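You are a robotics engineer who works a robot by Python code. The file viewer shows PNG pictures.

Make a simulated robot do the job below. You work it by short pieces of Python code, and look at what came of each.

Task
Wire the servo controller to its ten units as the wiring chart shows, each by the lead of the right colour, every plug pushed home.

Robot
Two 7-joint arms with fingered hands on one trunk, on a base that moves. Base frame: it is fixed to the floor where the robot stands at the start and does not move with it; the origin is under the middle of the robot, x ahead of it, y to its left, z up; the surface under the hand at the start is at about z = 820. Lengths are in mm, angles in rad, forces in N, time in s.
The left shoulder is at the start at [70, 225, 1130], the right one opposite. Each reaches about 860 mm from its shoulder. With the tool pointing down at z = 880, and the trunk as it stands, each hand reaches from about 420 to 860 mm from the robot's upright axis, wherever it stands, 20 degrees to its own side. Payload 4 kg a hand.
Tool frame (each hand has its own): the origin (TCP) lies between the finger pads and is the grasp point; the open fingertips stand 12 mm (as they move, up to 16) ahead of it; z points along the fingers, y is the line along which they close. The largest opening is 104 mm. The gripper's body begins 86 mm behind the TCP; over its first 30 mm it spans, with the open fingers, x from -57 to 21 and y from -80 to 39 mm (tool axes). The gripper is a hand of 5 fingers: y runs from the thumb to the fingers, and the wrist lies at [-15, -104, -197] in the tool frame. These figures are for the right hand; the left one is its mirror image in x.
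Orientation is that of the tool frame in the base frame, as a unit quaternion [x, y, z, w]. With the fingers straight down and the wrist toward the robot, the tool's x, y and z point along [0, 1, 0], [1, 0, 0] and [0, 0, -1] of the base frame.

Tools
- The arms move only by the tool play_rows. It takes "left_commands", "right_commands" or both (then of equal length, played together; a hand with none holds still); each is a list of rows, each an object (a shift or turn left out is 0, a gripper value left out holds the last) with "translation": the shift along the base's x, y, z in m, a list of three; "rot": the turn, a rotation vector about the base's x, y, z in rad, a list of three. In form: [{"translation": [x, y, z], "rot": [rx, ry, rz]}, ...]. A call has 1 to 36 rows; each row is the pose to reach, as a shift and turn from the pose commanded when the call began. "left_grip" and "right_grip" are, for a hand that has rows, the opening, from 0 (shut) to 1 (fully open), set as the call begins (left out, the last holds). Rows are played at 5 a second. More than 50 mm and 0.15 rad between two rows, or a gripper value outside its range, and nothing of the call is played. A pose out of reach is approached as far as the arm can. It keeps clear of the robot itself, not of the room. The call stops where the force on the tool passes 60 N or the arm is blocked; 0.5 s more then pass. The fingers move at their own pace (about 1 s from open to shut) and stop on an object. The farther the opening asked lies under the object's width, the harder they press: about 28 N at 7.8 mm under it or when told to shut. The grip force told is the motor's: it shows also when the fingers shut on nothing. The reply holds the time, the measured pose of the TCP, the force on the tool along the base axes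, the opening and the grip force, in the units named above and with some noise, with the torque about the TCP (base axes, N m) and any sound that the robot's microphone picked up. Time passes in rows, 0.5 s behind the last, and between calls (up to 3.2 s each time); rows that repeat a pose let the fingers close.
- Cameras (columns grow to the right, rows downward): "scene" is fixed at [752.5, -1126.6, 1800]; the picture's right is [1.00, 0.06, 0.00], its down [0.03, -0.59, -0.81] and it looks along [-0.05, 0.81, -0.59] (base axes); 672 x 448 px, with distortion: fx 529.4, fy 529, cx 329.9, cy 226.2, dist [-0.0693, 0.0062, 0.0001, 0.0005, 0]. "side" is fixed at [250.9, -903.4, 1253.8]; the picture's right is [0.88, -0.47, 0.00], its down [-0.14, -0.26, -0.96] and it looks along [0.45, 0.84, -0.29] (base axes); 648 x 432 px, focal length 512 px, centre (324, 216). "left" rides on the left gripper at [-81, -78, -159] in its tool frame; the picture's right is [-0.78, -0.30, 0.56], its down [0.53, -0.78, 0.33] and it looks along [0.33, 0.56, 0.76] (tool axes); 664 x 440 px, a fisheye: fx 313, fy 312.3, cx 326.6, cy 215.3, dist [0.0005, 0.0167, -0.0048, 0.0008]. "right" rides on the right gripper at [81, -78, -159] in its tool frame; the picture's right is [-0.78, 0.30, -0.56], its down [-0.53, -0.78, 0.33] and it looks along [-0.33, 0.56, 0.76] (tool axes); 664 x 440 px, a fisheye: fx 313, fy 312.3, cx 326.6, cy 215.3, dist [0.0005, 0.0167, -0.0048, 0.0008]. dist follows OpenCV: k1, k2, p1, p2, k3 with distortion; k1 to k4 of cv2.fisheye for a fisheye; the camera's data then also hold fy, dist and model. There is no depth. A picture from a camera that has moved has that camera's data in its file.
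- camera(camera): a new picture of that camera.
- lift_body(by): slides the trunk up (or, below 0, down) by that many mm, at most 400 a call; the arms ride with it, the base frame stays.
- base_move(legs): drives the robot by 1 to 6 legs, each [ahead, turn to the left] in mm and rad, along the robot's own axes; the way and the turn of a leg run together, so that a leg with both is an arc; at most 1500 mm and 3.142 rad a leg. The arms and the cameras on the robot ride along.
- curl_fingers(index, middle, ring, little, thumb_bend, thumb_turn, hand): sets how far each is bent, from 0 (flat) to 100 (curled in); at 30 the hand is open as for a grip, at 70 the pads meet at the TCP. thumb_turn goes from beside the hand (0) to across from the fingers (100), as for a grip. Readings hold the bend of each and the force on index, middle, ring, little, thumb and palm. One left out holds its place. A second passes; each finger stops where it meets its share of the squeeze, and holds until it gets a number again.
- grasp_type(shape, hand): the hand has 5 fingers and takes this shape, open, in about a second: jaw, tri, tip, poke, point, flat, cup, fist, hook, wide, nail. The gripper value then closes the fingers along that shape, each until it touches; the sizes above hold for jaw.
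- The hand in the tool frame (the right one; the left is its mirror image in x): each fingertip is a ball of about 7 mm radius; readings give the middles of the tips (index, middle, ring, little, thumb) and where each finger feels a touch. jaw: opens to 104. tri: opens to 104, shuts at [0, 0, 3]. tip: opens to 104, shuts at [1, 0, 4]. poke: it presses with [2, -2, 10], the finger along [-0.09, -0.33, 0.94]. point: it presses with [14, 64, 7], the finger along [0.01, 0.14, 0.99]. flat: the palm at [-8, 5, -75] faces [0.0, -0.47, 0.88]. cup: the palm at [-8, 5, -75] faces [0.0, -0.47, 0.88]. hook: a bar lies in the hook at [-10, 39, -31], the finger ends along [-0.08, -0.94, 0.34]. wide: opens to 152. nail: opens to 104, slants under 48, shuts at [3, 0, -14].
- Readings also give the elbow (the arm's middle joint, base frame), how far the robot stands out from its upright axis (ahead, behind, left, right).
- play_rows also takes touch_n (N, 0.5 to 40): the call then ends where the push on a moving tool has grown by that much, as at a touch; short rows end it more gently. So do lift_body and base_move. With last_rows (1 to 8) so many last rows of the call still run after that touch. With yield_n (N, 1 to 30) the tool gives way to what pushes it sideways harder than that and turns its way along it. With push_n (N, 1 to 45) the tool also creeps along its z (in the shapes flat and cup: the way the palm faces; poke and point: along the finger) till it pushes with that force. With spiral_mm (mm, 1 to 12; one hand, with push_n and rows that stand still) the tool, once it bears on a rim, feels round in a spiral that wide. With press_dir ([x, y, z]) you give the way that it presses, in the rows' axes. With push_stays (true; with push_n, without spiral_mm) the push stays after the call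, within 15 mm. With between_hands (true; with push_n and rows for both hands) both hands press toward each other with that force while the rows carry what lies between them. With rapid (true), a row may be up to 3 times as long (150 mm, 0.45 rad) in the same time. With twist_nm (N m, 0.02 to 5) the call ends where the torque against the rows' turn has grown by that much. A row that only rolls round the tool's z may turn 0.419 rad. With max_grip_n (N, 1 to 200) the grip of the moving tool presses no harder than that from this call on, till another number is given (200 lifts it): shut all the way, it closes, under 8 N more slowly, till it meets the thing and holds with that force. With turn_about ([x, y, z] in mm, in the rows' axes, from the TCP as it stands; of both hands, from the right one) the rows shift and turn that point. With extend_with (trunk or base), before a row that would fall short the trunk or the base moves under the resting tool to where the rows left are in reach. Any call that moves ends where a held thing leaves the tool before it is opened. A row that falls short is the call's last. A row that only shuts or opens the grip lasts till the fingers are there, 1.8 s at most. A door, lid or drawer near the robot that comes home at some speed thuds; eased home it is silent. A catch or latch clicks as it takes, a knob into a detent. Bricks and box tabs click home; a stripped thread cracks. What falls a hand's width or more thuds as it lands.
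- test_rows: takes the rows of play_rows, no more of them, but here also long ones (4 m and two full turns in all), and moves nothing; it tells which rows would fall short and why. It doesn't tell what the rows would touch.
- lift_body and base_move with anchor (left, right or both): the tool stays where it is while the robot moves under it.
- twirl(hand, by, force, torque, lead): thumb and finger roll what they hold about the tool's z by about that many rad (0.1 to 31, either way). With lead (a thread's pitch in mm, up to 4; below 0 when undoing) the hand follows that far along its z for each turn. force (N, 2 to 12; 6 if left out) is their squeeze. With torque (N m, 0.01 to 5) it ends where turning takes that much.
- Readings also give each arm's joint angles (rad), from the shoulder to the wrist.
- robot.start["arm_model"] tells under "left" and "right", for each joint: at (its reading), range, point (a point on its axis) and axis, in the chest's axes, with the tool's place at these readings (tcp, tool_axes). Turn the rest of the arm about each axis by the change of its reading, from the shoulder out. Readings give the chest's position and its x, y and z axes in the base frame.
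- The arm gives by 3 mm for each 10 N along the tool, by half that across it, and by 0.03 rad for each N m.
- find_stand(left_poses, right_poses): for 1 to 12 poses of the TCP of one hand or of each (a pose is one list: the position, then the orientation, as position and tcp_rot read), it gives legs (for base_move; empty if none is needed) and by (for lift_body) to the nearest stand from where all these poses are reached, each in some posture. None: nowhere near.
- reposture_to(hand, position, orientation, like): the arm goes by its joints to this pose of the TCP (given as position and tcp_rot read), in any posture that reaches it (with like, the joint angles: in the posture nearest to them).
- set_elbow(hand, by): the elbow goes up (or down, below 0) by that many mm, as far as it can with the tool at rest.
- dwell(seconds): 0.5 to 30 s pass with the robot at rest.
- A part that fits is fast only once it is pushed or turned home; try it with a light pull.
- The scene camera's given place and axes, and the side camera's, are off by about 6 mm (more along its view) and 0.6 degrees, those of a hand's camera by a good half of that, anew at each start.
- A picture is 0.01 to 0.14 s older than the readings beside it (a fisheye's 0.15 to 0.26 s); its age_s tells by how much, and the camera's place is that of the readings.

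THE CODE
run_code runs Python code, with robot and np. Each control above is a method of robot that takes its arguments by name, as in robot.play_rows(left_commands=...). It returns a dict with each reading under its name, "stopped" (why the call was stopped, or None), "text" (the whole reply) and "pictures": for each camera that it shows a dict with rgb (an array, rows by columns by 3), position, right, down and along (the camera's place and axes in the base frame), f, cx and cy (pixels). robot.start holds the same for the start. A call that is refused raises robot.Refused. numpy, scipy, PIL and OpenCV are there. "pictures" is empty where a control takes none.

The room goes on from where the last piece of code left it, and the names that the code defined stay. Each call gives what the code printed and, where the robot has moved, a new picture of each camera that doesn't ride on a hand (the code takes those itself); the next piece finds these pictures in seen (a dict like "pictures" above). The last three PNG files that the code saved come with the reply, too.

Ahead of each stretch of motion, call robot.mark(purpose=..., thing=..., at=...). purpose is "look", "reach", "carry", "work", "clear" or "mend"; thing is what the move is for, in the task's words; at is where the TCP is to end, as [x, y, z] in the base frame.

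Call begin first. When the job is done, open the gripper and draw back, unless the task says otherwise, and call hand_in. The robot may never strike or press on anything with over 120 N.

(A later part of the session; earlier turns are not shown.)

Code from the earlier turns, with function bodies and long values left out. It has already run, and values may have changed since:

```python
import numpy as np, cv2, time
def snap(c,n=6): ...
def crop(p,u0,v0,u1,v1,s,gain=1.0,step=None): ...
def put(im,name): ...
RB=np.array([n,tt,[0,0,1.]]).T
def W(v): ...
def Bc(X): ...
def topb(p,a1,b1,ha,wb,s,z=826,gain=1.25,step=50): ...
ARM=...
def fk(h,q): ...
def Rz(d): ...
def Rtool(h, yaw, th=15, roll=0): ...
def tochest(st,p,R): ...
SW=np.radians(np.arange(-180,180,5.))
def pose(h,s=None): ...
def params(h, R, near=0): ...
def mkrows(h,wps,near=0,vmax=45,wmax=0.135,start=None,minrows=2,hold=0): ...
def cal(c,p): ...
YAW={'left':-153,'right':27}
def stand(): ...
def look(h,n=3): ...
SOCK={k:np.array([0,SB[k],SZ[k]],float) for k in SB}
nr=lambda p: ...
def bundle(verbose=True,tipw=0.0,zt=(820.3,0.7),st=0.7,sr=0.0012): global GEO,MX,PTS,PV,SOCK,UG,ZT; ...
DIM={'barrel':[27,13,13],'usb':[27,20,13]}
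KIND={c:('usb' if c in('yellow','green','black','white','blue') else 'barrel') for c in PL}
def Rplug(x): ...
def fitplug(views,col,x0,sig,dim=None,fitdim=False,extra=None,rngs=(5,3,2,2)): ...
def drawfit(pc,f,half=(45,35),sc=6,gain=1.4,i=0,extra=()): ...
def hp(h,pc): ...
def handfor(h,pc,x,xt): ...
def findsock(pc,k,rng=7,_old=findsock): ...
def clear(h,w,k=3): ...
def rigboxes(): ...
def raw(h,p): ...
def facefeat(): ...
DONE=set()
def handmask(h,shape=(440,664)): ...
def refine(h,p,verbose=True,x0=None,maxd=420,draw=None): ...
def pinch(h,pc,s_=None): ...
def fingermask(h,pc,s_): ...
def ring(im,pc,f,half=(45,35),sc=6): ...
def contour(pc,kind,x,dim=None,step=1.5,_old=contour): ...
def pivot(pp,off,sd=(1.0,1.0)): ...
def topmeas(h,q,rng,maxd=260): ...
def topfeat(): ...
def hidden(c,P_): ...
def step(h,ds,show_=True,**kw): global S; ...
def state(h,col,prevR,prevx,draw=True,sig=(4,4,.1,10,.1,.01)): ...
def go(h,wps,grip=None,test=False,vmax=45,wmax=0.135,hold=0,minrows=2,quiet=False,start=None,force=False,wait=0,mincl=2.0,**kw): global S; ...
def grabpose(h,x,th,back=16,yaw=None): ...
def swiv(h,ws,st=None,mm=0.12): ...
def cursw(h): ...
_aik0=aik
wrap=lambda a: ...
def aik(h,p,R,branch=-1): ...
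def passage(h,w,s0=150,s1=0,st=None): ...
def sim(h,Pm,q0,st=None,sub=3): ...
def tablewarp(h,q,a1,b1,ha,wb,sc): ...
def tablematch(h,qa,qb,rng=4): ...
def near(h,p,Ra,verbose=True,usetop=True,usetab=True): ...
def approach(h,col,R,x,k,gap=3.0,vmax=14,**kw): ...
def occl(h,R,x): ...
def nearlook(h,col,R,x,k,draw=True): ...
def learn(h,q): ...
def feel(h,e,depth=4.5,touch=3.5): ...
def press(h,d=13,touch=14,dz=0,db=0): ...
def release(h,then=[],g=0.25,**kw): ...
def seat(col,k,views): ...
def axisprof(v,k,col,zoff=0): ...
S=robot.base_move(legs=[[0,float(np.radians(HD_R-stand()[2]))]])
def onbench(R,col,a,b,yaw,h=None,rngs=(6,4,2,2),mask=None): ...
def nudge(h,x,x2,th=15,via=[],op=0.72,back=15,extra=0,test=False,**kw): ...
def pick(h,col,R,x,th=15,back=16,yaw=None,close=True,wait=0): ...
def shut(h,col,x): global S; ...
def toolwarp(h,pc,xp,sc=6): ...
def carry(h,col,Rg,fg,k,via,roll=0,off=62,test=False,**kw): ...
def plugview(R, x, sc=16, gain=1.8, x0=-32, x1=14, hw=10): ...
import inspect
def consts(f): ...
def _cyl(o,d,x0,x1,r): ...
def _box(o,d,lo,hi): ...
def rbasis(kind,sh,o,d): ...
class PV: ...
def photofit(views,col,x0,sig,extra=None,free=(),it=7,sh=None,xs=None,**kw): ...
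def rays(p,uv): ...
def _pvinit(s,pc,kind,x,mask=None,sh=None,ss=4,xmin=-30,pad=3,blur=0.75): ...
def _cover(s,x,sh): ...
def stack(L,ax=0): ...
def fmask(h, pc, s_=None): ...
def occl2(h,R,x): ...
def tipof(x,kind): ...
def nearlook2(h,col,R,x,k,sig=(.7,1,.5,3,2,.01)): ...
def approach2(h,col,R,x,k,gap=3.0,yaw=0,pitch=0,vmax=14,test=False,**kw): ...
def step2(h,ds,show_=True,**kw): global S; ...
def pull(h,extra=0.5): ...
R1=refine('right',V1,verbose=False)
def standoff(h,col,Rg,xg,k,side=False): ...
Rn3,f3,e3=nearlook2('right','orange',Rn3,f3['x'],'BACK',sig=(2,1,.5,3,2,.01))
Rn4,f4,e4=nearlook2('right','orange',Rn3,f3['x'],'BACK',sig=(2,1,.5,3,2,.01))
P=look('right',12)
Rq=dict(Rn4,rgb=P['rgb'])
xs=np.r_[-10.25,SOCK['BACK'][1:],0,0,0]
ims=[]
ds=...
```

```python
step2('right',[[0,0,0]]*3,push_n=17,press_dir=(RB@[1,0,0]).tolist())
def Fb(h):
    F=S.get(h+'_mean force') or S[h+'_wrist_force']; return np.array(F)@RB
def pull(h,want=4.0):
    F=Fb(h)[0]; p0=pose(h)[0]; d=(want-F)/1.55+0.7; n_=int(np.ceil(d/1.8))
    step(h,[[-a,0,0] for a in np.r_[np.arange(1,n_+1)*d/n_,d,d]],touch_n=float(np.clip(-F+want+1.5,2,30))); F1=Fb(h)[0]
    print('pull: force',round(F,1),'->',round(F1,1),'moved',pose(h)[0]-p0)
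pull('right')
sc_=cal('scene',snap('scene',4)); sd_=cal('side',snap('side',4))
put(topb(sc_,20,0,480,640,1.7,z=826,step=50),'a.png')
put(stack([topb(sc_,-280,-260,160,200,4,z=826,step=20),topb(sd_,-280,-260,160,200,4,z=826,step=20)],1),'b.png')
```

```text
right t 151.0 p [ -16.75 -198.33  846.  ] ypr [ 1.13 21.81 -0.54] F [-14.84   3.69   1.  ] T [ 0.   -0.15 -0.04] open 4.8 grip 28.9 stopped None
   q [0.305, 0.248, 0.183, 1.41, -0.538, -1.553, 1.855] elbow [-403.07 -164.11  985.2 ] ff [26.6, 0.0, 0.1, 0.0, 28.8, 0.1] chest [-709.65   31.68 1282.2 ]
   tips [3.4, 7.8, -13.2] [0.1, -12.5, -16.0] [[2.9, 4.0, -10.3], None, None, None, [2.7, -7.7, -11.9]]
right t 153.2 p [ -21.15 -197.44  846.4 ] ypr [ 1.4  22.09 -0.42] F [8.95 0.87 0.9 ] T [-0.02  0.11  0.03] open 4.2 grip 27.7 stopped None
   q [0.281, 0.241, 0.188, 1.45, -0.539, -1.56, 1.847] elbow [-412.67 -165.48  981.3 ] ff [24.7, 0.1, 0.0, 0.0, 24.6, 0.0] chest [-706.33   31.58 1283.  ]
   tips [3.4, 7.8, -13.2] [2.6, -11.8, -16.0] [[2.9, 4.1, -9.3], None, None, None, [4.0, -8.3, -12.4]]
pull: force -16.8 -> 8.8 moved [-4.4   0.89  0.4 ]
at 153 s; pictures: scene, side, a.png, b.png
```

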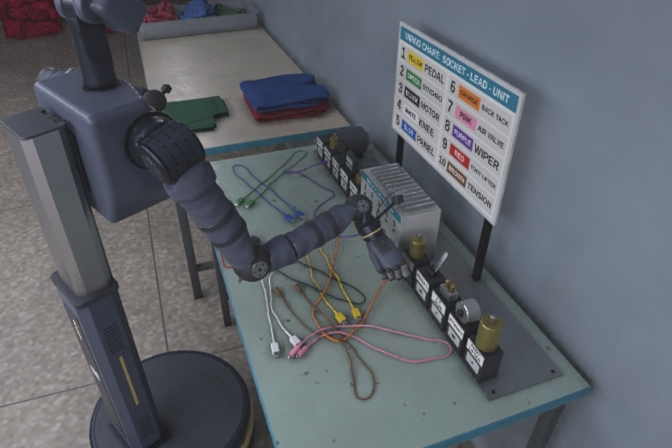

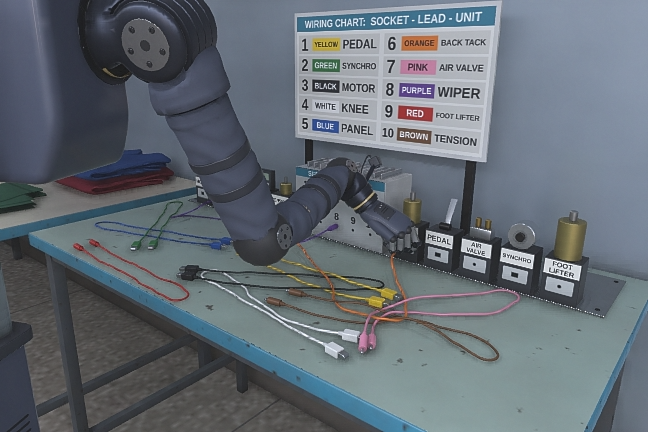

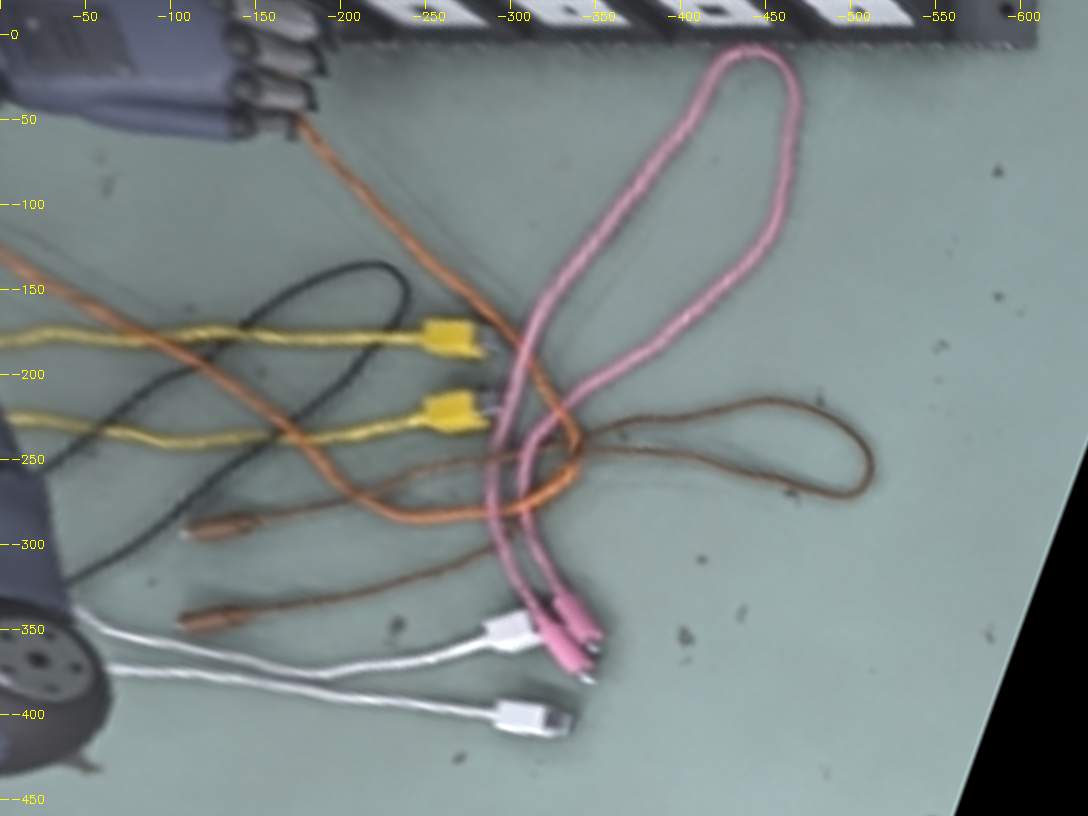

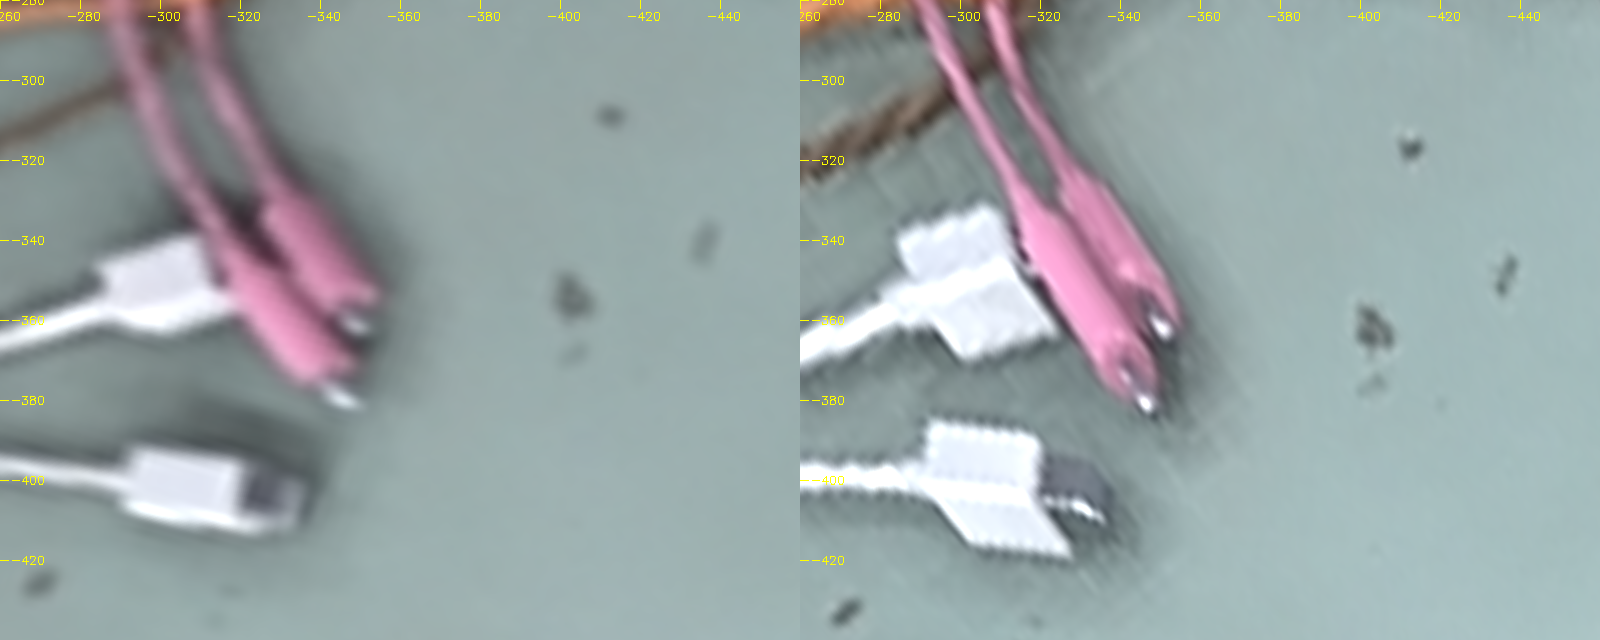

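```python
DONE.add('BACK')
def fixedfit(col,a,b,yaw,views=None):
    kind=KIND[col]; f=fitplug([(v,None,1) for v in (views or (sc_,sd_))],col,[a,b,ZT+DIM[kind][2]/2,yaw,0,0],[5,5,.01,10,.01,.01]); print(col,f['x'][:4],round(f['rms'],2),f['n']); return f
fp1=fixedfit('pink',-372,-342,217); fp2=fixedfit('pink',-354,-349,215)
put(np.hstack([drawfit(v,f_,(20,16),8,1.3,None) for v in (sc_,sd_) for f_ in (fp1,fp2)]),'a.png')
x2=fp2['x']; Rp=Rplug(x2); print('P1 in P2',Rp.T@(fp1['x'][:3]-x2[:3]))
def fingerpose(h,X,yaw,th,roll,op,finger='index'):
    half=op*52+6; R=Rtool(h,yaw,th,roll); t=np.array([(4 if h=='right' else -4)*(finger=='index'),half if finger=='index' else -half,3.5]); return np.r_[np.array(X)-R@t,yaw,th,roll]
g0=x2[:3]+Rp@[-36,-10,0]; g0[2]=ZT+10
w0=fingerpose('right',g0,x2[3],15,6,0.58); print(g0,w0)
hov=w0+[0,0,40,0,0,0]
p,R=pose('right'); 
path=[[-110,-235,905,30,20,0],[-220,-320,915,120,16,0],hov]
rows,Pm=mkrows('right',path,YAW['right'],start=(p+[-22,0,42],R),wmax=0.145); print(len(rows))
for q,e_,z in sim('right',Pm,S['right_joint angles'])[::3]: print('   ',q,round(e_),round(z))
```

```text
pink [-371.73 -341.7   825.57  215.75] 0.84 45
pink [-354.89 -347.17  825.57  212.87] 0.43 33
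P1 in P2 [ 11.17 -13.74   0.  ]
[-330.08 -319.24  829.37] [-306.69 -346.65  835.48  212.87   15.      6.  ]
28
    [ 0.19  0.25  0.21  1.7  -0.5  -1.68  1.72] 0 975
    [-0.12  0.36  0.35  2.01 -0.16 -1.53  1.41] 0 977
    [-0.43  0.49  0.54  2.11  0.28 -1.26  1.08] 0 1017
    [-0.73  0.63  0.72  2.04  0.79 -0.96  0.63] 0 1080
    [-0.92  0.75  0.83  1.9   1.37 -0.86 -0.05] 0 1131
    [-0.91  0.81  0.87  1.74  1.71 -1.09 -0.65] 0 1140
    [-0.88  0.9   0.82  1.61  1.84 -1.33 -1.06] 0 1150
    [-0.86  1.01  0.72  1.55  1.85 -1.5  -1.39] 0 1164
    [-0.86  1.1   0.59  1.58  1.79 -1.58 -1.67] 0 1179
    [-0.87  1.15  0.52  1.64  1.72 -1.59 -1.82] 0 1188
at 153 s; pictures: a.png
```

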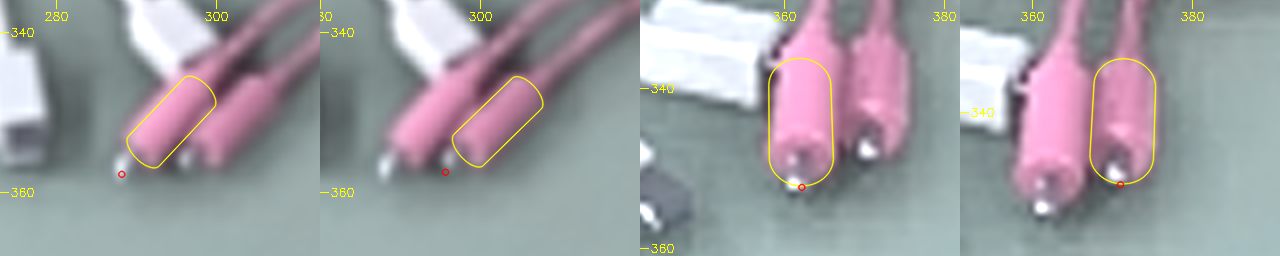

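```python
robot.mark(purpose='clear',thing='orange plug in BACK TACK',at=W([-85,-212,898]).tolist())
release('right',then=[[-85,-212,898,10,21,0]],hold=1)
V1=look('right')
robot.mark(purpose='reach',thing='pink plug',at=W(w0[:3]).tolist())
go('right',[[-140,-255,910,55,19,0],[-230,-325,912,130,16,2],hov],grip=0.58,hold=3,wmax=0.145)
R1=refine('right',V1,verbose=False); R1['h']='right'; seat('orange','BACK',[R1])
P=look('right',4); R=cal('right',P); R['raw']=nr(P); R['S']=P['S']
put(stack([crop(V1,150,100,450,350,1.6,1.3,100),crop(P,0,0,664,440,1,1.3,100)],1),'b.png')
put(topb(R,-290,-280,120,130,7,z=826,step=10),'a.png')
```

```text
right t 156.6 p [ -88.61 -215.09  897.6 ] ypr [ 9.64 21.06  0.2 ] F [0.39 0.92 0.5 ] T [0.02 0.01 0.03] open 26.4 grip 0.1 stopped None
   q [0.059, 0.269, 0.255, 1.881, -0.419, -1.688, 1.628] elbow [-470.73 -207.32  965.1 ] ff [0.0, 0.0, 0.1, 0.0, 0.0, 0.0] chest [-707.76   32.29 1281.4 ]
30 right hand would fall short: row 23 (row 23: joint 7 at its end (1 is at the shoulder); short by 2.0 mm and 0.105 rad; another posture of the arm reaches the last pose; with extend_with the robot looks for a place from which the rows are in reach)
right fingertips at the last pose, as now bent (base frame): [[674.0, -277.0, 887.0], [702.0, -274.0, 919.0], [715.0, -260.0, 923.0], [722.0, -250.0, 927.0], [709.0, -300.0, 893.0]] [(403, 0.38), (389, 0.47), (374, 0.49), (364, 0.45), (357, 0.43), (355, 0.42), (357, 0.43), (363, 0.45), (371, 0.48), (382, 0.52), (395, 0.57), (408, 0.63), (422, 0.63), (434, 0.61), (446, 0.57), (455, 0.54), (464, 0.5), (471, 0.48), (477, 0.46), (481, 0.47), (483, 0.45), (483, 0.51), (481, 0.57), (478, 0.59), (473, 0.62), (469, 0.67), (467, 0.7)]
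Traceback (most recent call last):
  File "code112", line 6, in <module>
    go('right',[[-140,-255,910,55,19,0],[-230,-325,912,130,16,2],hov],grip=0.58,hold=3,wmax=0.145)
    ~~^^^^^^^^^^^^^^^^^^^^^^^^^^^^^^^^^^^^^^^^^^^^^^^^^^^^^^^^^^^^^^^^^^^^^^^^^^^^^^^^^^^^^^^^^^^^
  File "code53", line 13, in go
    if (bad or cl[0][0]<mincl) and not force: raise RuntimeError('path falls short or is too close; not played')
                                              ^^^^^^^^^^^^^^^^^^^^^^^^^^^^^^^^^^^^^^^^^^^^^^^^^^^^^^^^^^^^^^^^^^
RuntimeError: path falls short or is too close; not played
at 157 s; pictures: scene, side
```

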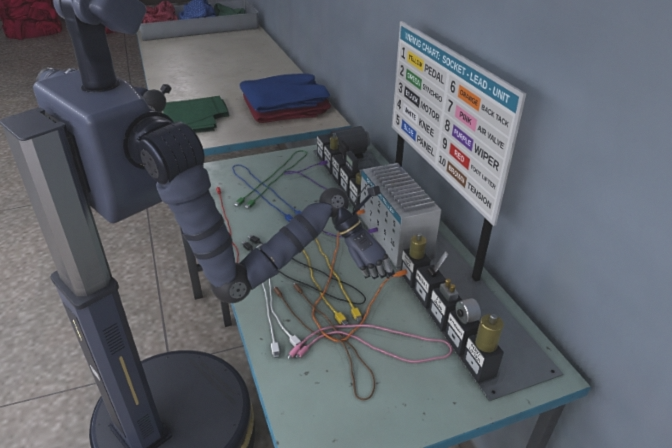

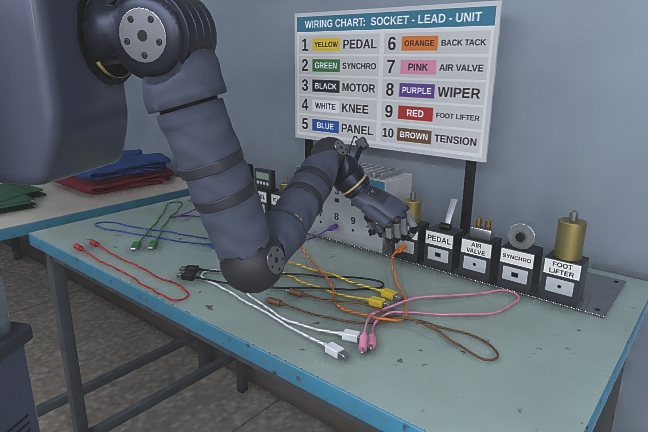

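```python
R1=refine('right',V1,verbose=False); R1['h']='right'; seat('orange','BACK',[R1])
print(ARM['right']['rng'].T, cursw('right'))
for w in ([-140,-255,910,55,19,0],[-230,-325,912,130,16,2],[-280,-340,895,180,15,4],hov):
    w=np.array(w,float); swiv('right',[w]); Q,m,el,d,wr=aik('right',*tochest(stand(),w[:3],Rtool('right',*w[3:])))
    for s_ in (0,20,40,60,80,100):
        i=np.argmin(abs(np.degrees(SW)-s_)); print('    ',s_,Q[i],round(el[i,2]+1282))
```

```text
seat orange BACK gap 1.25 [ 0.59 -0.56 -0.  ] 51 0.3
[[-1.15 -0.4  -2.57  0.03 -2.86 -2.01 -3.  ]
 [ 2.97  2.57  2.57  2.51  2.86  2.01  3.  ]] (14, array([ 0.07,  0.25,  0.27,  1.88, -0.43, -1.68,  1.61]), {0: 958, 20: 971, 40: 1008, 59: 1064, 80: 1134, 100: 1208, 119: 1277, 140: 1334, 160: 1371})
[-140. -255.  910.   55.] d 355 [(-180, -175, 'z', 1402, 1401, 'best', -180, 0.19), (-135, -70, 'z', 1336, 1099, 'best', -110, 0.35), (-45, 95, 'z', 1017, 1196, 'best', 5, 0.42), (110, 145, 'z', 1253, 1361, 'best', 119, 0.42), (170, 175, 'z', 1398, 1401, 'best', 175, 0.25)]
     0 [ 0.01  0.01  0.87  2.09  0.14 -1.4   0.34] 952
     20 [-0.2   0.21  0.7   2.09  0.24 -1.34  0.65] 966
     40 [-0.39  0.45  0.57  2.09  0.32 -1.26  0.96] 1005
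     60 [-0.56  0.7   0.48  2.09  0.36 -1.15  1.27] 1065
     80 [-0.76  0.97  0.43  2.09  0.37 -1.04  1.59] 1138
     100 [-1.05  1.23  0.51  2.09  0.34 -0.93  1.94] 1217
[-230. -325.  912.  130.] d 452 [(-180, -95, 'z', 1393, 1203, 'best', -180, 0.5), (25, 130, 'z', 996, 1319, 'best', 55, 0.54), (160, 175, 'z', 1381, 1392, 'best', 175, 0.53)]
     0 [ 0.1   0.33  1.26  1.7   0.76 -2.12 -1.03] 978
     20 [-0.15  0.42  1.11  1.7   1.06 -1.91 -0.84] 991
     40 [-0.4   0.55  0.99  1.7   1.31 -1.66 -0.74] 1027
     60 [-0.65  0.7   0.9   1.7   1.53 -1.39 -0.7 ] 1082
     80 [ 2.22  2.28 -2.29  1.7   1.76 -1.13 -0.72] 1150
     100 [ 1.88  2.11 -2.26  1.7   2.04 -0.87 -0.82] 1222
[-280. -340.  895.  180.] d 482 [(-175, -150, 'z', 1372, 1347, 'best', -170, 0.19), (59, 145, 'z', 1082, 1338, 'best', 125, 0.5)]
     0 [ 0.16  0.37  1.15  1.57  0.46 -2.49 -1.9 ] 987
     20 [-0.07  0.49  0.99  1.57  0.92 -2.32 -1.61] 998
     40 [-0.29  0.63  0.86  1.57  1.25 -2.1  -1.47] 1032
     60 [-0.52  0.8   0.75  1.57  1.51 -1.85 -1.42] 1083
     80 [-0.77  0.98  0.69  1.57  1.75 -1.6  -1.43] 1147
     100 [ 2.05  1.98 -2.42  1.57  2.   -1.36 -1.51] 1214
[-307. -347.  875.  213.] d 467 [(-119, -75, 'z', 1268, 1119, 'best', -85, 0.24), (75, 100, 'z', 1119, 1204, 'best', 90, 0.35), (115, 160, 'z', 1253, 1354, 'best', 130, 0.7)]
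     0 [ 0.15  0.28  1.06  1.63 -0.01 -2.55 -2.67] 975
     20 [-0.06  0.42  0.89  1.63  0.57 -2.47 -2.24] 987
     40 [-0.27  0.59  0.74  1.63  1.   -2.28 -1.98] 1021
     60 [-0.47  0.78  0.62  1.63  1.3  -2.05 -1.85] 1073
     80 [-0.68  0.99  0.53  1.63  1.55 -1.79 -1.81] 1137
     100 [-0.95  1.21  0.53  1.63  1.78 -1.53 -1.83] 1205
at 157 s; pictures: none, as the robot has not moved
```

```python
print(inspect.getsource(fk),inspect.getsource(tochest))
def qfor(h,w,sw,st=None):
    w=np.array(w,float); Q,m,el,d,wr=_aik0(h,*tochest(st or stand(),w[:3],Rtool(h,*w[3:]))); i=np.argmin(abs(np.degrees(SW)-sw)); return Q[i],m[i]
def fkb(h,q,st=None):
    st=st or stand(); o=fk(h,q); M=Rz(st[2]); c=np.array([st[0],st[1],st[3]]); return c+M@o[0],M@o[1],[c+M@p_ for p_ in o[2]]
def jpath(h,q0,q1,n=10,y0=None):
    y=YAW[h] if y0 is None else y0
    for f in np.linspace(0,1,n+1):
        p,R,pts=fkb(h,np.array(q0)+f*(np.array(q1)-q0)); e=params(h,R,y); y=e[0]; print(round(f,2),p.round(),e.round(),clear(h,np.r_[p,e],1),'elbow',pts[3].round())
try:
    q1,m=qfor('right',hov+[0,0,10,0,0,0],88); print(q1,m); jpath('right',S['right_joint angles'],q1)
except Exception as e: print(repr(e))
```

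```text
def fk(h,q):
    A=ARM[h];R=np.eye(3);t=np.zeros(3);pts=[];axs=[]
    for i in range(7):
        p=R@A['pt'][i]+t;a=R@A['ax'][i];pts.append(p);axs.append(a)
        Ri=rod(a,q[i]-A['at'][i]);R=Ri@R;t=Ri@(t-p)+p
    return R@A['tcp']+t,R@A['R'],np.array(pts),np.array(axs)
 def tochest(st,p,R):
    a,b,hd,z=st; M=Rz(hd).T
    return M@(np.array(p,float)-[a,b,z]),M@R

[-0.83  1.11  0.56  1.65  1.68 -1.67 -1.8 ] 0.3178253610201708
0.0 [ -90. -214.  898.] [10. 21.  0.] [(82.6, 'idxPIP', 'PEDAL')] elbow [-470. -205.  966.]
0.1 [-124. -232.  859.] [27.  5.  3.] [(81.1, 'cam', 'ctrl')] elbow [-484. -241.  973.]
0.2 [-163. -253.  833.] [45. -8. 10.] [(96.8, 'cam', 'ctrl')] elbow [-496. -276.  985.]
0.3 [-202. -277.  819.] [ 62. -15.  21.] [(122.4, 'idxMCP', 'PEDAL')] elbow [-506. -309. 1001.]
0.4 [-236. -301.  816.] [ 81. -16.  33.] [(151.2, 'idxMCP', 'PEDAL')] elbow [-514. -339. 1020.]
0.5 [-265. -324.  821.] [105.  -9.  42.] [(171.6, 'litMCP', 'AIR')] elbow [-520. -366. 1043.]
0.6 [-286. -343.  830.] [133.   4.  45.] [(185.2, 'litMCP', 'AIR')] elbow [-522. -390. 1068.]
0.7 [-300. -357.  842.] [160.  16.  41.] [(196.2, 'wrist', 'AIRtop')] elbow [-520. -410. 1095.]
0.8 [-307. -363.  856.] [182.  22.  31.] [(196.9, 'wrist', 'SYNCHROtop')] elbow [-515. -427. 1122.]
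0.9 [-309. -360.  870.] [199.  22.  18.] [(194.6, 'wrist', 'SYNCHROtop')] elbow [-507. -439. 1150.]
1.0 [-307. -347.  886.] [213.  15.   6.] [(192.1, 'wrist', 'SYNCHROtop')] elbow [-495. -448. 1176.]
at 157 s; pictures: none, as the robot has not moved
```

```python
def trypath(h,path,start=None,**kw):
    rows,Pm=mkrows(h,path,YAW[h],start=start,**kw); r=robot.test_rows(**{h+'_commands':rows[:36]}); t=r['text'].split('\n')[0]
    return len(rows),t[:170],r
for nm,path in dict(
 a=[[-140,-255,910,55,19,0],[-230,-325,912,130,16,2],hov],
 b=[[-130,-300,910,50,19,0],[-220,-400,912,120,16,2],hov],
 c=[[-160,-230,910,55,10,0],[-260,-280,912,130,5,2],hov],
 d=[[-140,-255,910,55,15,-10],[-230,-325,912,130,5,-10],hov],
 e=[[-140,-255,910,55,19,15],[-230,-325,912,130,16,20],hov],
 f=[[-140,-255,910,55,25,0],[-230,-325,912,130,30,2],hov],
 g=[[-200,-300,900,40,15,0],[-300,-340,890,110,15,2],hov],
 h=[[-200,-380,900,30,15,0],[-310,-420,890,110,15,2],hov]).items():
    n_,t,r=trypath('right',path,wmax=0.145); print(nm,n_,t)
print(r.keys())
```

```text
a 27 right hand would fall short: row 23 (row 23: joint 7 at its end (1 is at the shoulder); short by 2.0 mm and 0.105 rad; another posture of the arm reaches the last pose; w
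b 27 right hand would fall short: row 23 (row 23: joint 7 at its end (1 is at the shoulder); short by 1.0 mm and 0.122 rad; another posture of the arm reaches the last pose; w
c 27 every row is in reach
d 28 every row is in reach
e 27 right hand would fall short: row 23 (row 23: joint 7 at its end (1 is at the shoulder); short by 2.0 mm and 0.14 rad; another posture of the arm reaches the last pose; wi
f 27 right hand would fall short: row 23, 24 (row 23: joint 7 at its end (1 is at the shoulder); short by 0.0 mm and 0.279 rad; another posture of the arm reaches the last pos
g 27 right hand would fall short: row 23 (row 23: joint 7 at its end (1 is at the shoulder); short by 1.0 mm and 0.052 rad; another posture of the arm reaches the last pose; w
h 29 every row is in reach
dict_keys(['stopped', 'text', 'every row is in reach', 'right fingertips at the last pose, as now bent (base frame)', 'pictures'])
at 157 s; pictures: scene, side
```

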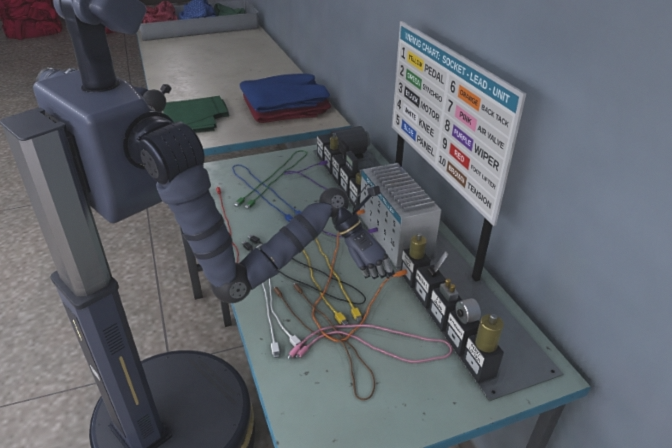

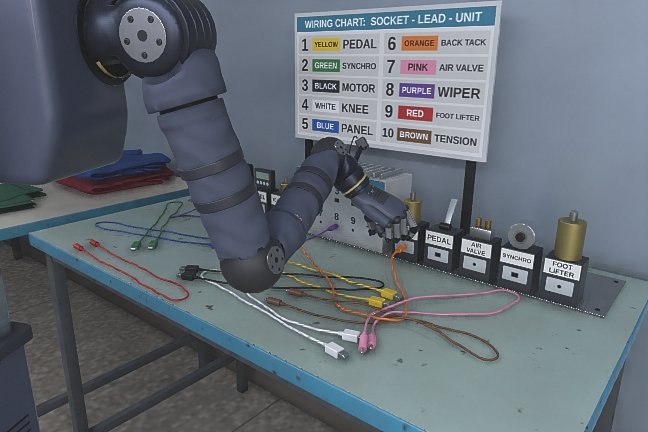

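```python
robot.mark(purpose='reach',thing='pink plug',at=W(w0[:3]).tolist())
go('right',[[-160,-240,910,55,10,0],[-260,-295,905,130,5,2]],grip=0.58,wmax=0.145)
print(cursw('right')); print(trypath('right',[hov],wmax=0.145)[:2])
```

```text
right t 160.4 p [-259.09 -293.54  904.8 ] ypr [129.99   4.83   1.99] F [-0.33 -0.51  0.  ] T [ 0.    0.03 -0.02] open 60.3 grip 0.0 stopped None
   q [-0.848, 0.611, 0.869, 2.009, 1.372, -1.157, -0.616] elbow [-626.07 -404.73 1097.1 ] ff [0.0, 0.1, 0.0, 0.0, 0.1, 0.1] chest [-706.97   30.33 1281.1 ]
(70, array([-0.88,  0.63,  0.86,  2.01,  1.38, -1.12, -0.61]), {0: 956, 20: 969, 40: 1009, 59: 1070, 80: 1144, 100: 1224, 119: 1298, 140: 1359, 160: 1398})
(12, 'every row is in reach')
at 160 s; pictures: scene, side
```

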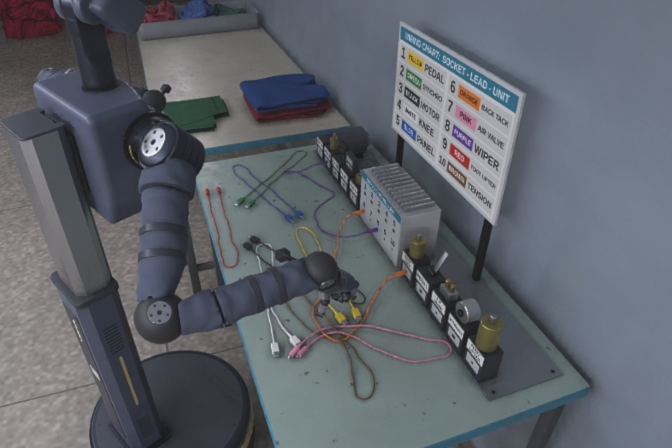

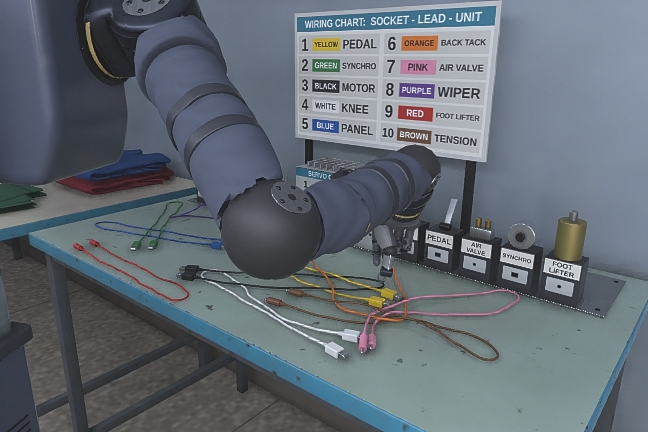

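```python
go('right',[hov],hold=3,wmax=0.145)
P=look('right',4); R=cal('right',P); R['raw']=nr(P); R['S']=P['S']
put(crop(P,0,0,664,440,1.3,1.3,100),'b.png')
put(topb(R,-290,-280,120,130,7,z=826,step=10),'a.png')
```

```text
right t 163.5 p [-306.83 -347.69  876.5 ] ypr [-147.02   15.14    6.2 ] F [-0.51  0.33 -0.1 ] T [ 0.04 -0.02  0.  ] open 60.3 grip 0.1 stopped None
   q [-0.78, 1.082, 0.515, 1.639, 1.644, -1.676, -1.806] elbow [-494.74 -446.22 1167.4 ] ff [0.0, 0.0, 0.0, 0.1, 0.0, 0.0] chest [-706.5    31.43 1282.3 ]
at 164 s; pictures: scene, side, b.png, a.png
```

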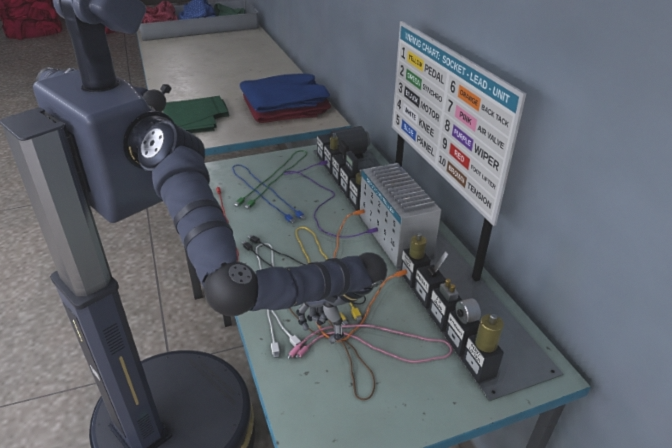

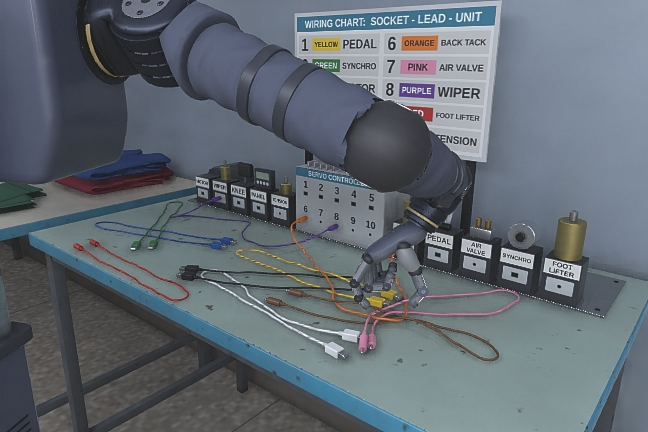

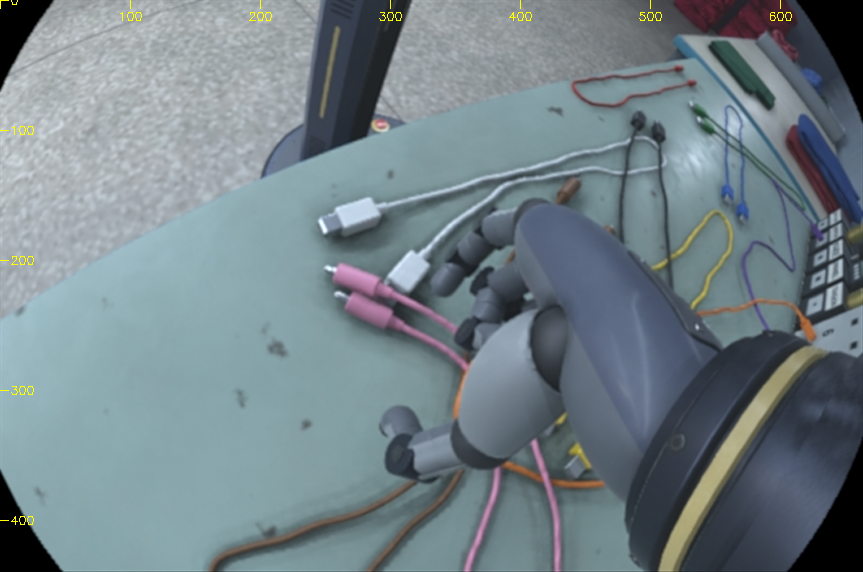

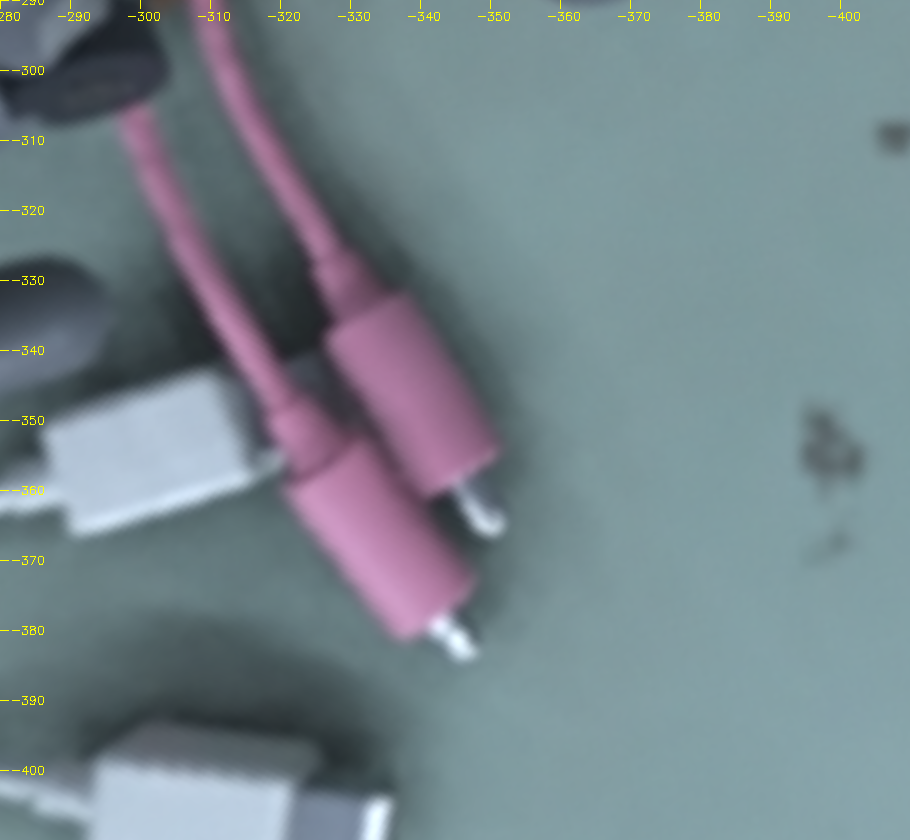

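```python
print(S['right_fingertips'])
def fingerpose(h,X,yaw,th,roll,finger=0):
    R=Rtool(h,yaw,th,roll); t=np.array(S[h+'_fingertips'][finger]); return np.r_[np.array(X)-R@t,yaw,th,roll]
g0=np.array([-325,-317.5,ZT+12.3]); g1=np.array([-309,-352,ZT+12.3])
wa=fingerpose('right',g0,213,15,6); wb=fingerpose('right',g1,213,15,6); print(wa,wb)
robot.mark(purpose='work',thing='part the two pink plugs',at=W(wb[:3]).tolist())
go('right',[wa+[0,0,18,0,0,0],wa],start=hp('right',R),vmax=8,touch_n=4,hold=1)
P=look('right',3); R=cal('right',P); R['raw']=nr(P); R['S']=P['S']; print(S.get('right_touch'))
put(crop(P,230,170,400,330,5,1.3,20),'a.png')
```

```text
[[0.5, 37.2, -4.7], [-8.4, -3.2, -47.0], [-25.3, -6.6, -55.2], [-35.9, -8.0, -61.8], [-0.4, -38.5, -5.9]]
[-305.2  -349.34  830.92  213.     15.      6.  ] [-289.2  -383.84  830.92  213.     15.      6.  ]
right t 165.9 p [-302.53 -347.02  830.9 ] ypr [-147.07   15.23    6.14] F [0.93 0.15 1.3 ] T [0.05 0.02 0.02] open 60.3 grip 0.1 stopped None
   q [-0.637, 1.079, 0.307, 1.518, 1.609, -1.597, -1.871] elbow [-480.28 -436.71 1149.9 ] ff [0.0, 0.0, 0.0, 0.0, 0.0, 0.0] chest [-706.5    31.43 1282.3 ]
None
at 166 s; pictures: scene, side, a.png
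```

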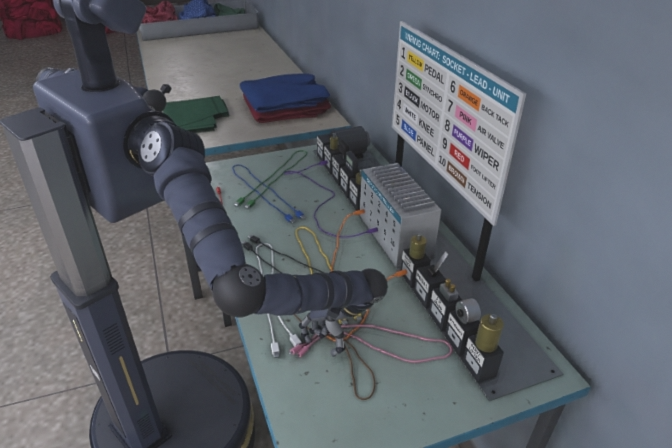

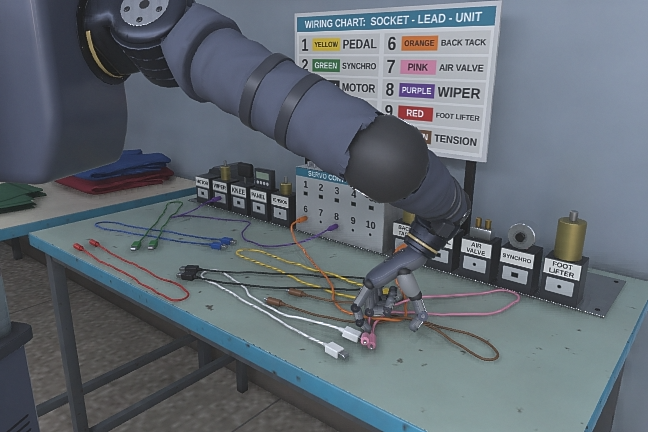

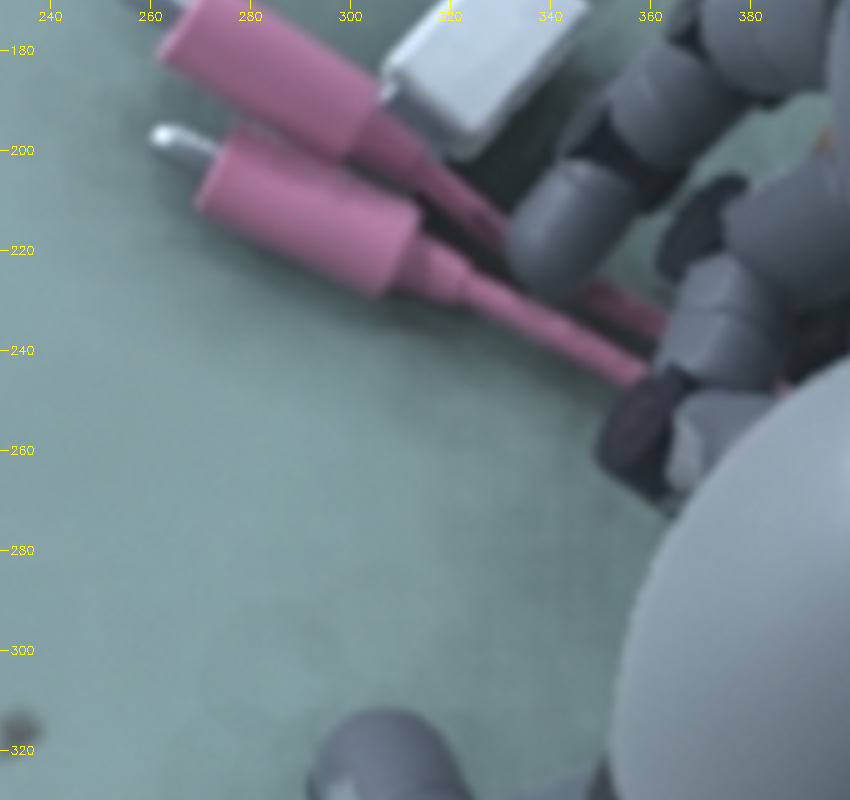

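```python
def topm(R,a1,b1,ha,wb,s,z,pts=[],step=10,gain=1.3):
    im=np.ascontiguousarray(topb(R,a1,b1,ha,wb,s,z=z,step=step,gain=gain))
    for X,r in pts: cv2.circle(im,(int((b1-X[1])*s),int((a1-X[0])*s)),int(r*s),(255,0,0),1)
    return im
def tipsb(h,R):
    p,Rt=hp(h,R); return [p+Rt@np.array(t) for t in R['S'][h+'_fingertips']]
T=tipsb('right',R); print(T[0],T[4],Bc(R['position']))
put(np.hstack([topm(R,-290,-285,100,80,7,ZT+5,[(T[0],7.3)]),topm(R,-290,-285,100,80,7,T[0][2],[(T[0],7.3)])]),'a.png')
sd_=cal('side',snap('side',6)); put(crop(sd_,335,300,405,360,10,1.2,10),'b.png')
```

```text
[-322.7  -317.28  832.28] [-280.85 -379.73  841.29] [-298.85 -419.61 1012.54]
at 166 s; pictures: a.png, b.png
```

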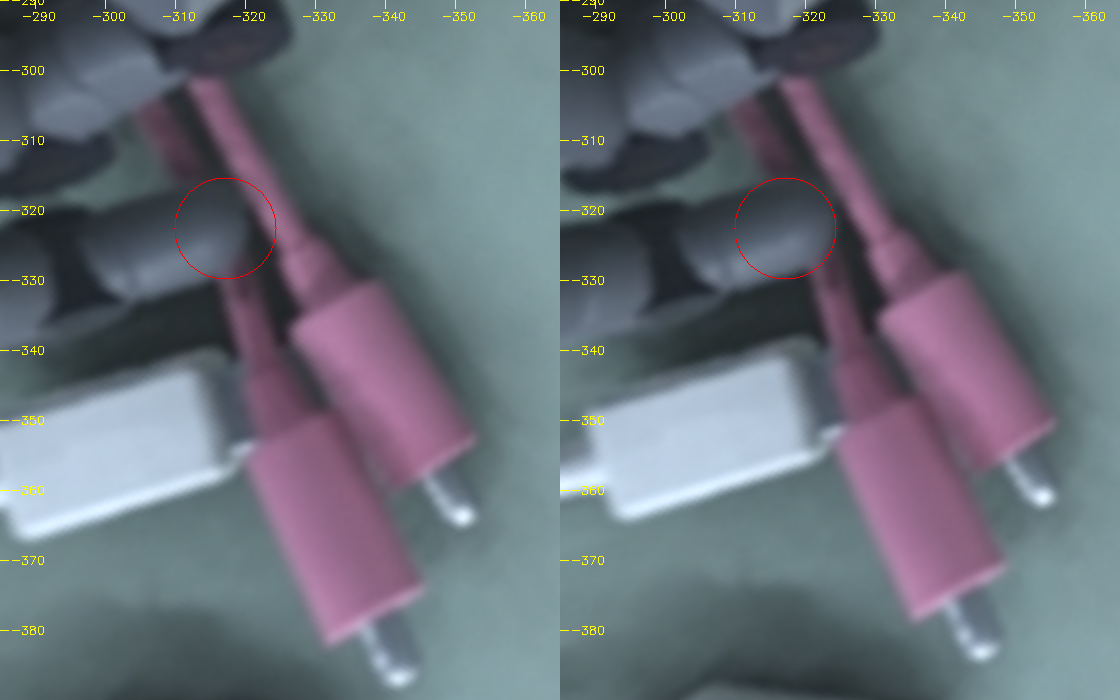

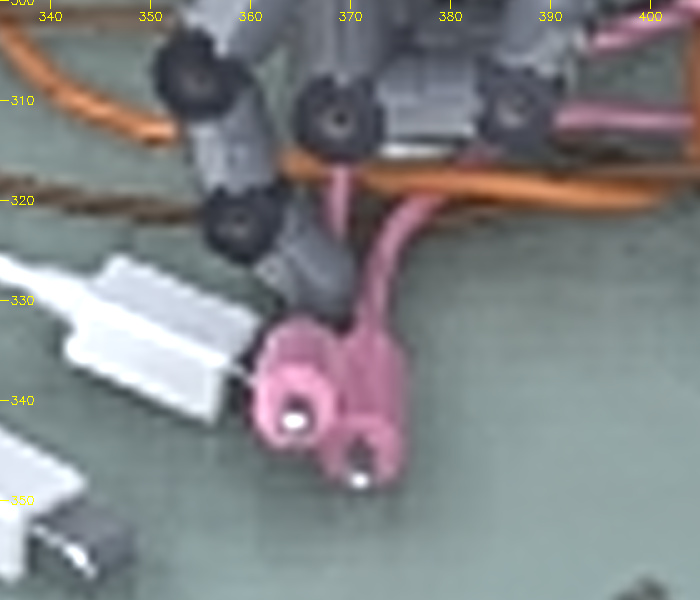

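```python
p=pose('right')[0]; e=[213,15,6]; L_=np.array([0.50,-0.87,0]); F_=np.array([-0.87,-0.5,0])
wps=[np.r_[p+L_*2+[0,0,2.2],e],np.r_[p+L_*9+[0,0,2.0],e],np.r_[p+L_*18+F_*1.5+[0,0,0],e],np.r_[p+L_*38+F_*3+[0,0,0],e]]
go('right',wps,vmax=6,hold=3,touch_n=5)
P=look('right',3); R=cal('right',P); R['raw']=nr(P); R['S']=P['S']; T=tipsb('right',R); print(T[0])
put(topm(R,-270,-280,140,150,6,ZT+6,[(T[0],7.3),(T[4],8)]),'a.png')
```

```text
right t 168.9 p [-289.11 -382.47  831.1 ] ypr [-147.13   14.81    5.85] F [-0.28  0.88  0.4 ] T [ 0.03 -0.   -0.05] open 60.1 grip 0.1 stopped None
   q [-0.593, 1.103, 0.298, 1.374, 1.625, -1.632, -1.991] elbow [-470.32 -434.75 1153.5 ] ff [0.1, 0.0, 0.0, 0.0, 0.0, 0.0] chest [-706.59   31.47 1282.3 ]
[-308.11 -351.77  833.32]
at 169 s; pictures: scene, side, a.png
```

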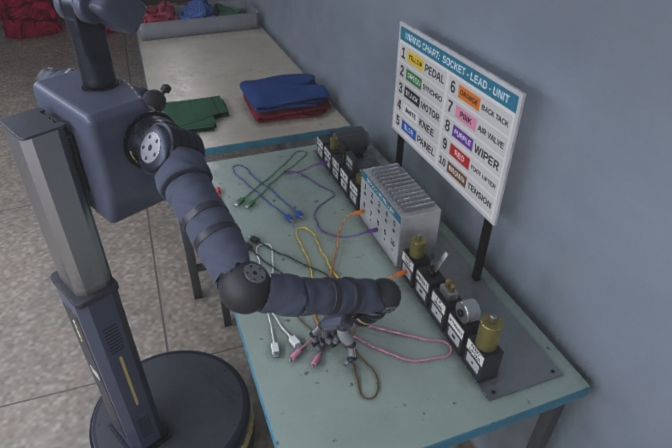

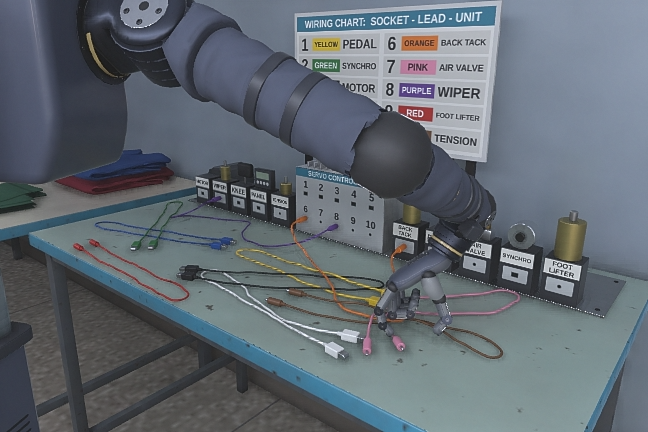

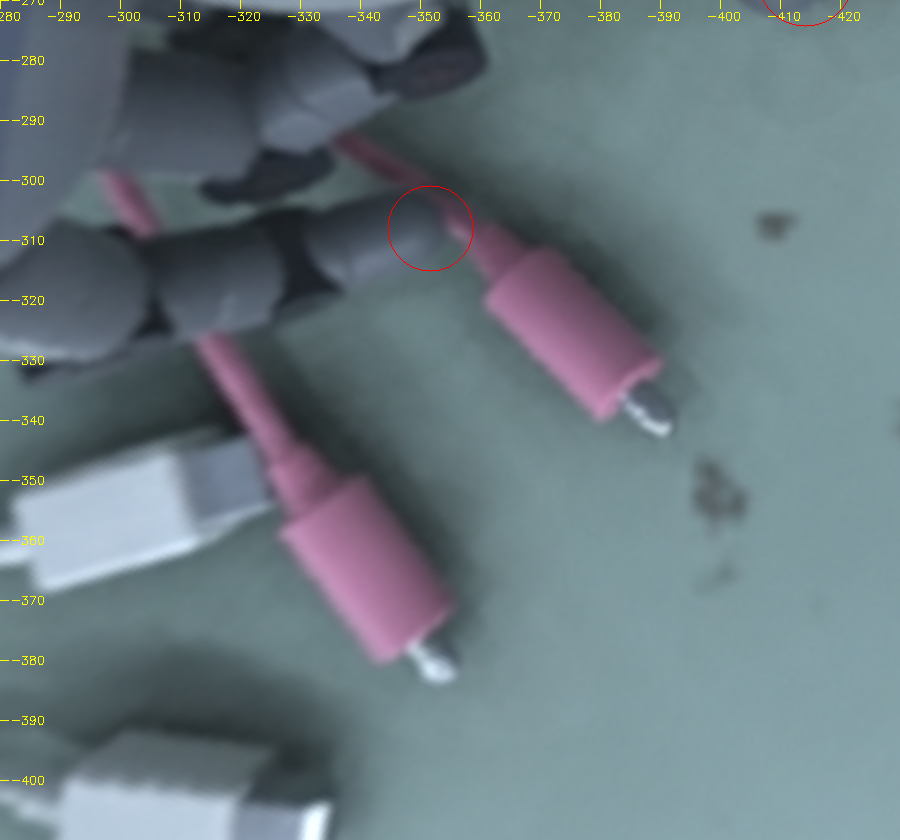

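```python
x2=np.array([-334,-385,ZT+6.2,224,0,0]); w=grabpose('right',x2,17,16); p=pose('right')[0]
robot.mark(purpose='reach',thing='pink plug',at=W(w[:3]).tolist())
go('right',[np.r_[p+[0,0,12],213,15,5],w+[0,0,24,0,0,0]],grip=0.25,hold=3,vmax=14)
def lookraw(h,n=4):
    P=look(h,n); R=cal(h,P); R['raw']=nr(P); R['S']=P['S']; return R
R=lookraw('right'); f=onbench(R,'pink',x2[0],x2[1],x2[3],mask=fmask('right',R))
put(stack([drawfit(R,f,(60,40),5,gain=1.5),topm(R,-290,-300,110,130,4,ZT+6)],1),'a.png')
```

```text
right t 170.8 p [-323.13 -375.1   837.1 ] ypr [-135.73   16.74    0.05] F [-0.34 -0.29  0.2 ] T [-0.02  0.01  0.  ] open 26.9 grip 0.1 stopped None
   q [-0.658, 1.129, 0.269, 1.454, 1.644, -1.698, -2.098] elbow [-472.14 -441.58 1164.3 ] ff [0.1, 0.0, 0.0, 0.0, 0.1, 0.1] chest [-706.41   31.39 1282.4 ]
pink [-337.32 -381.55  825.57  232.79] 0.65 55
at 171 s; pictures: scene, side, a.png
```

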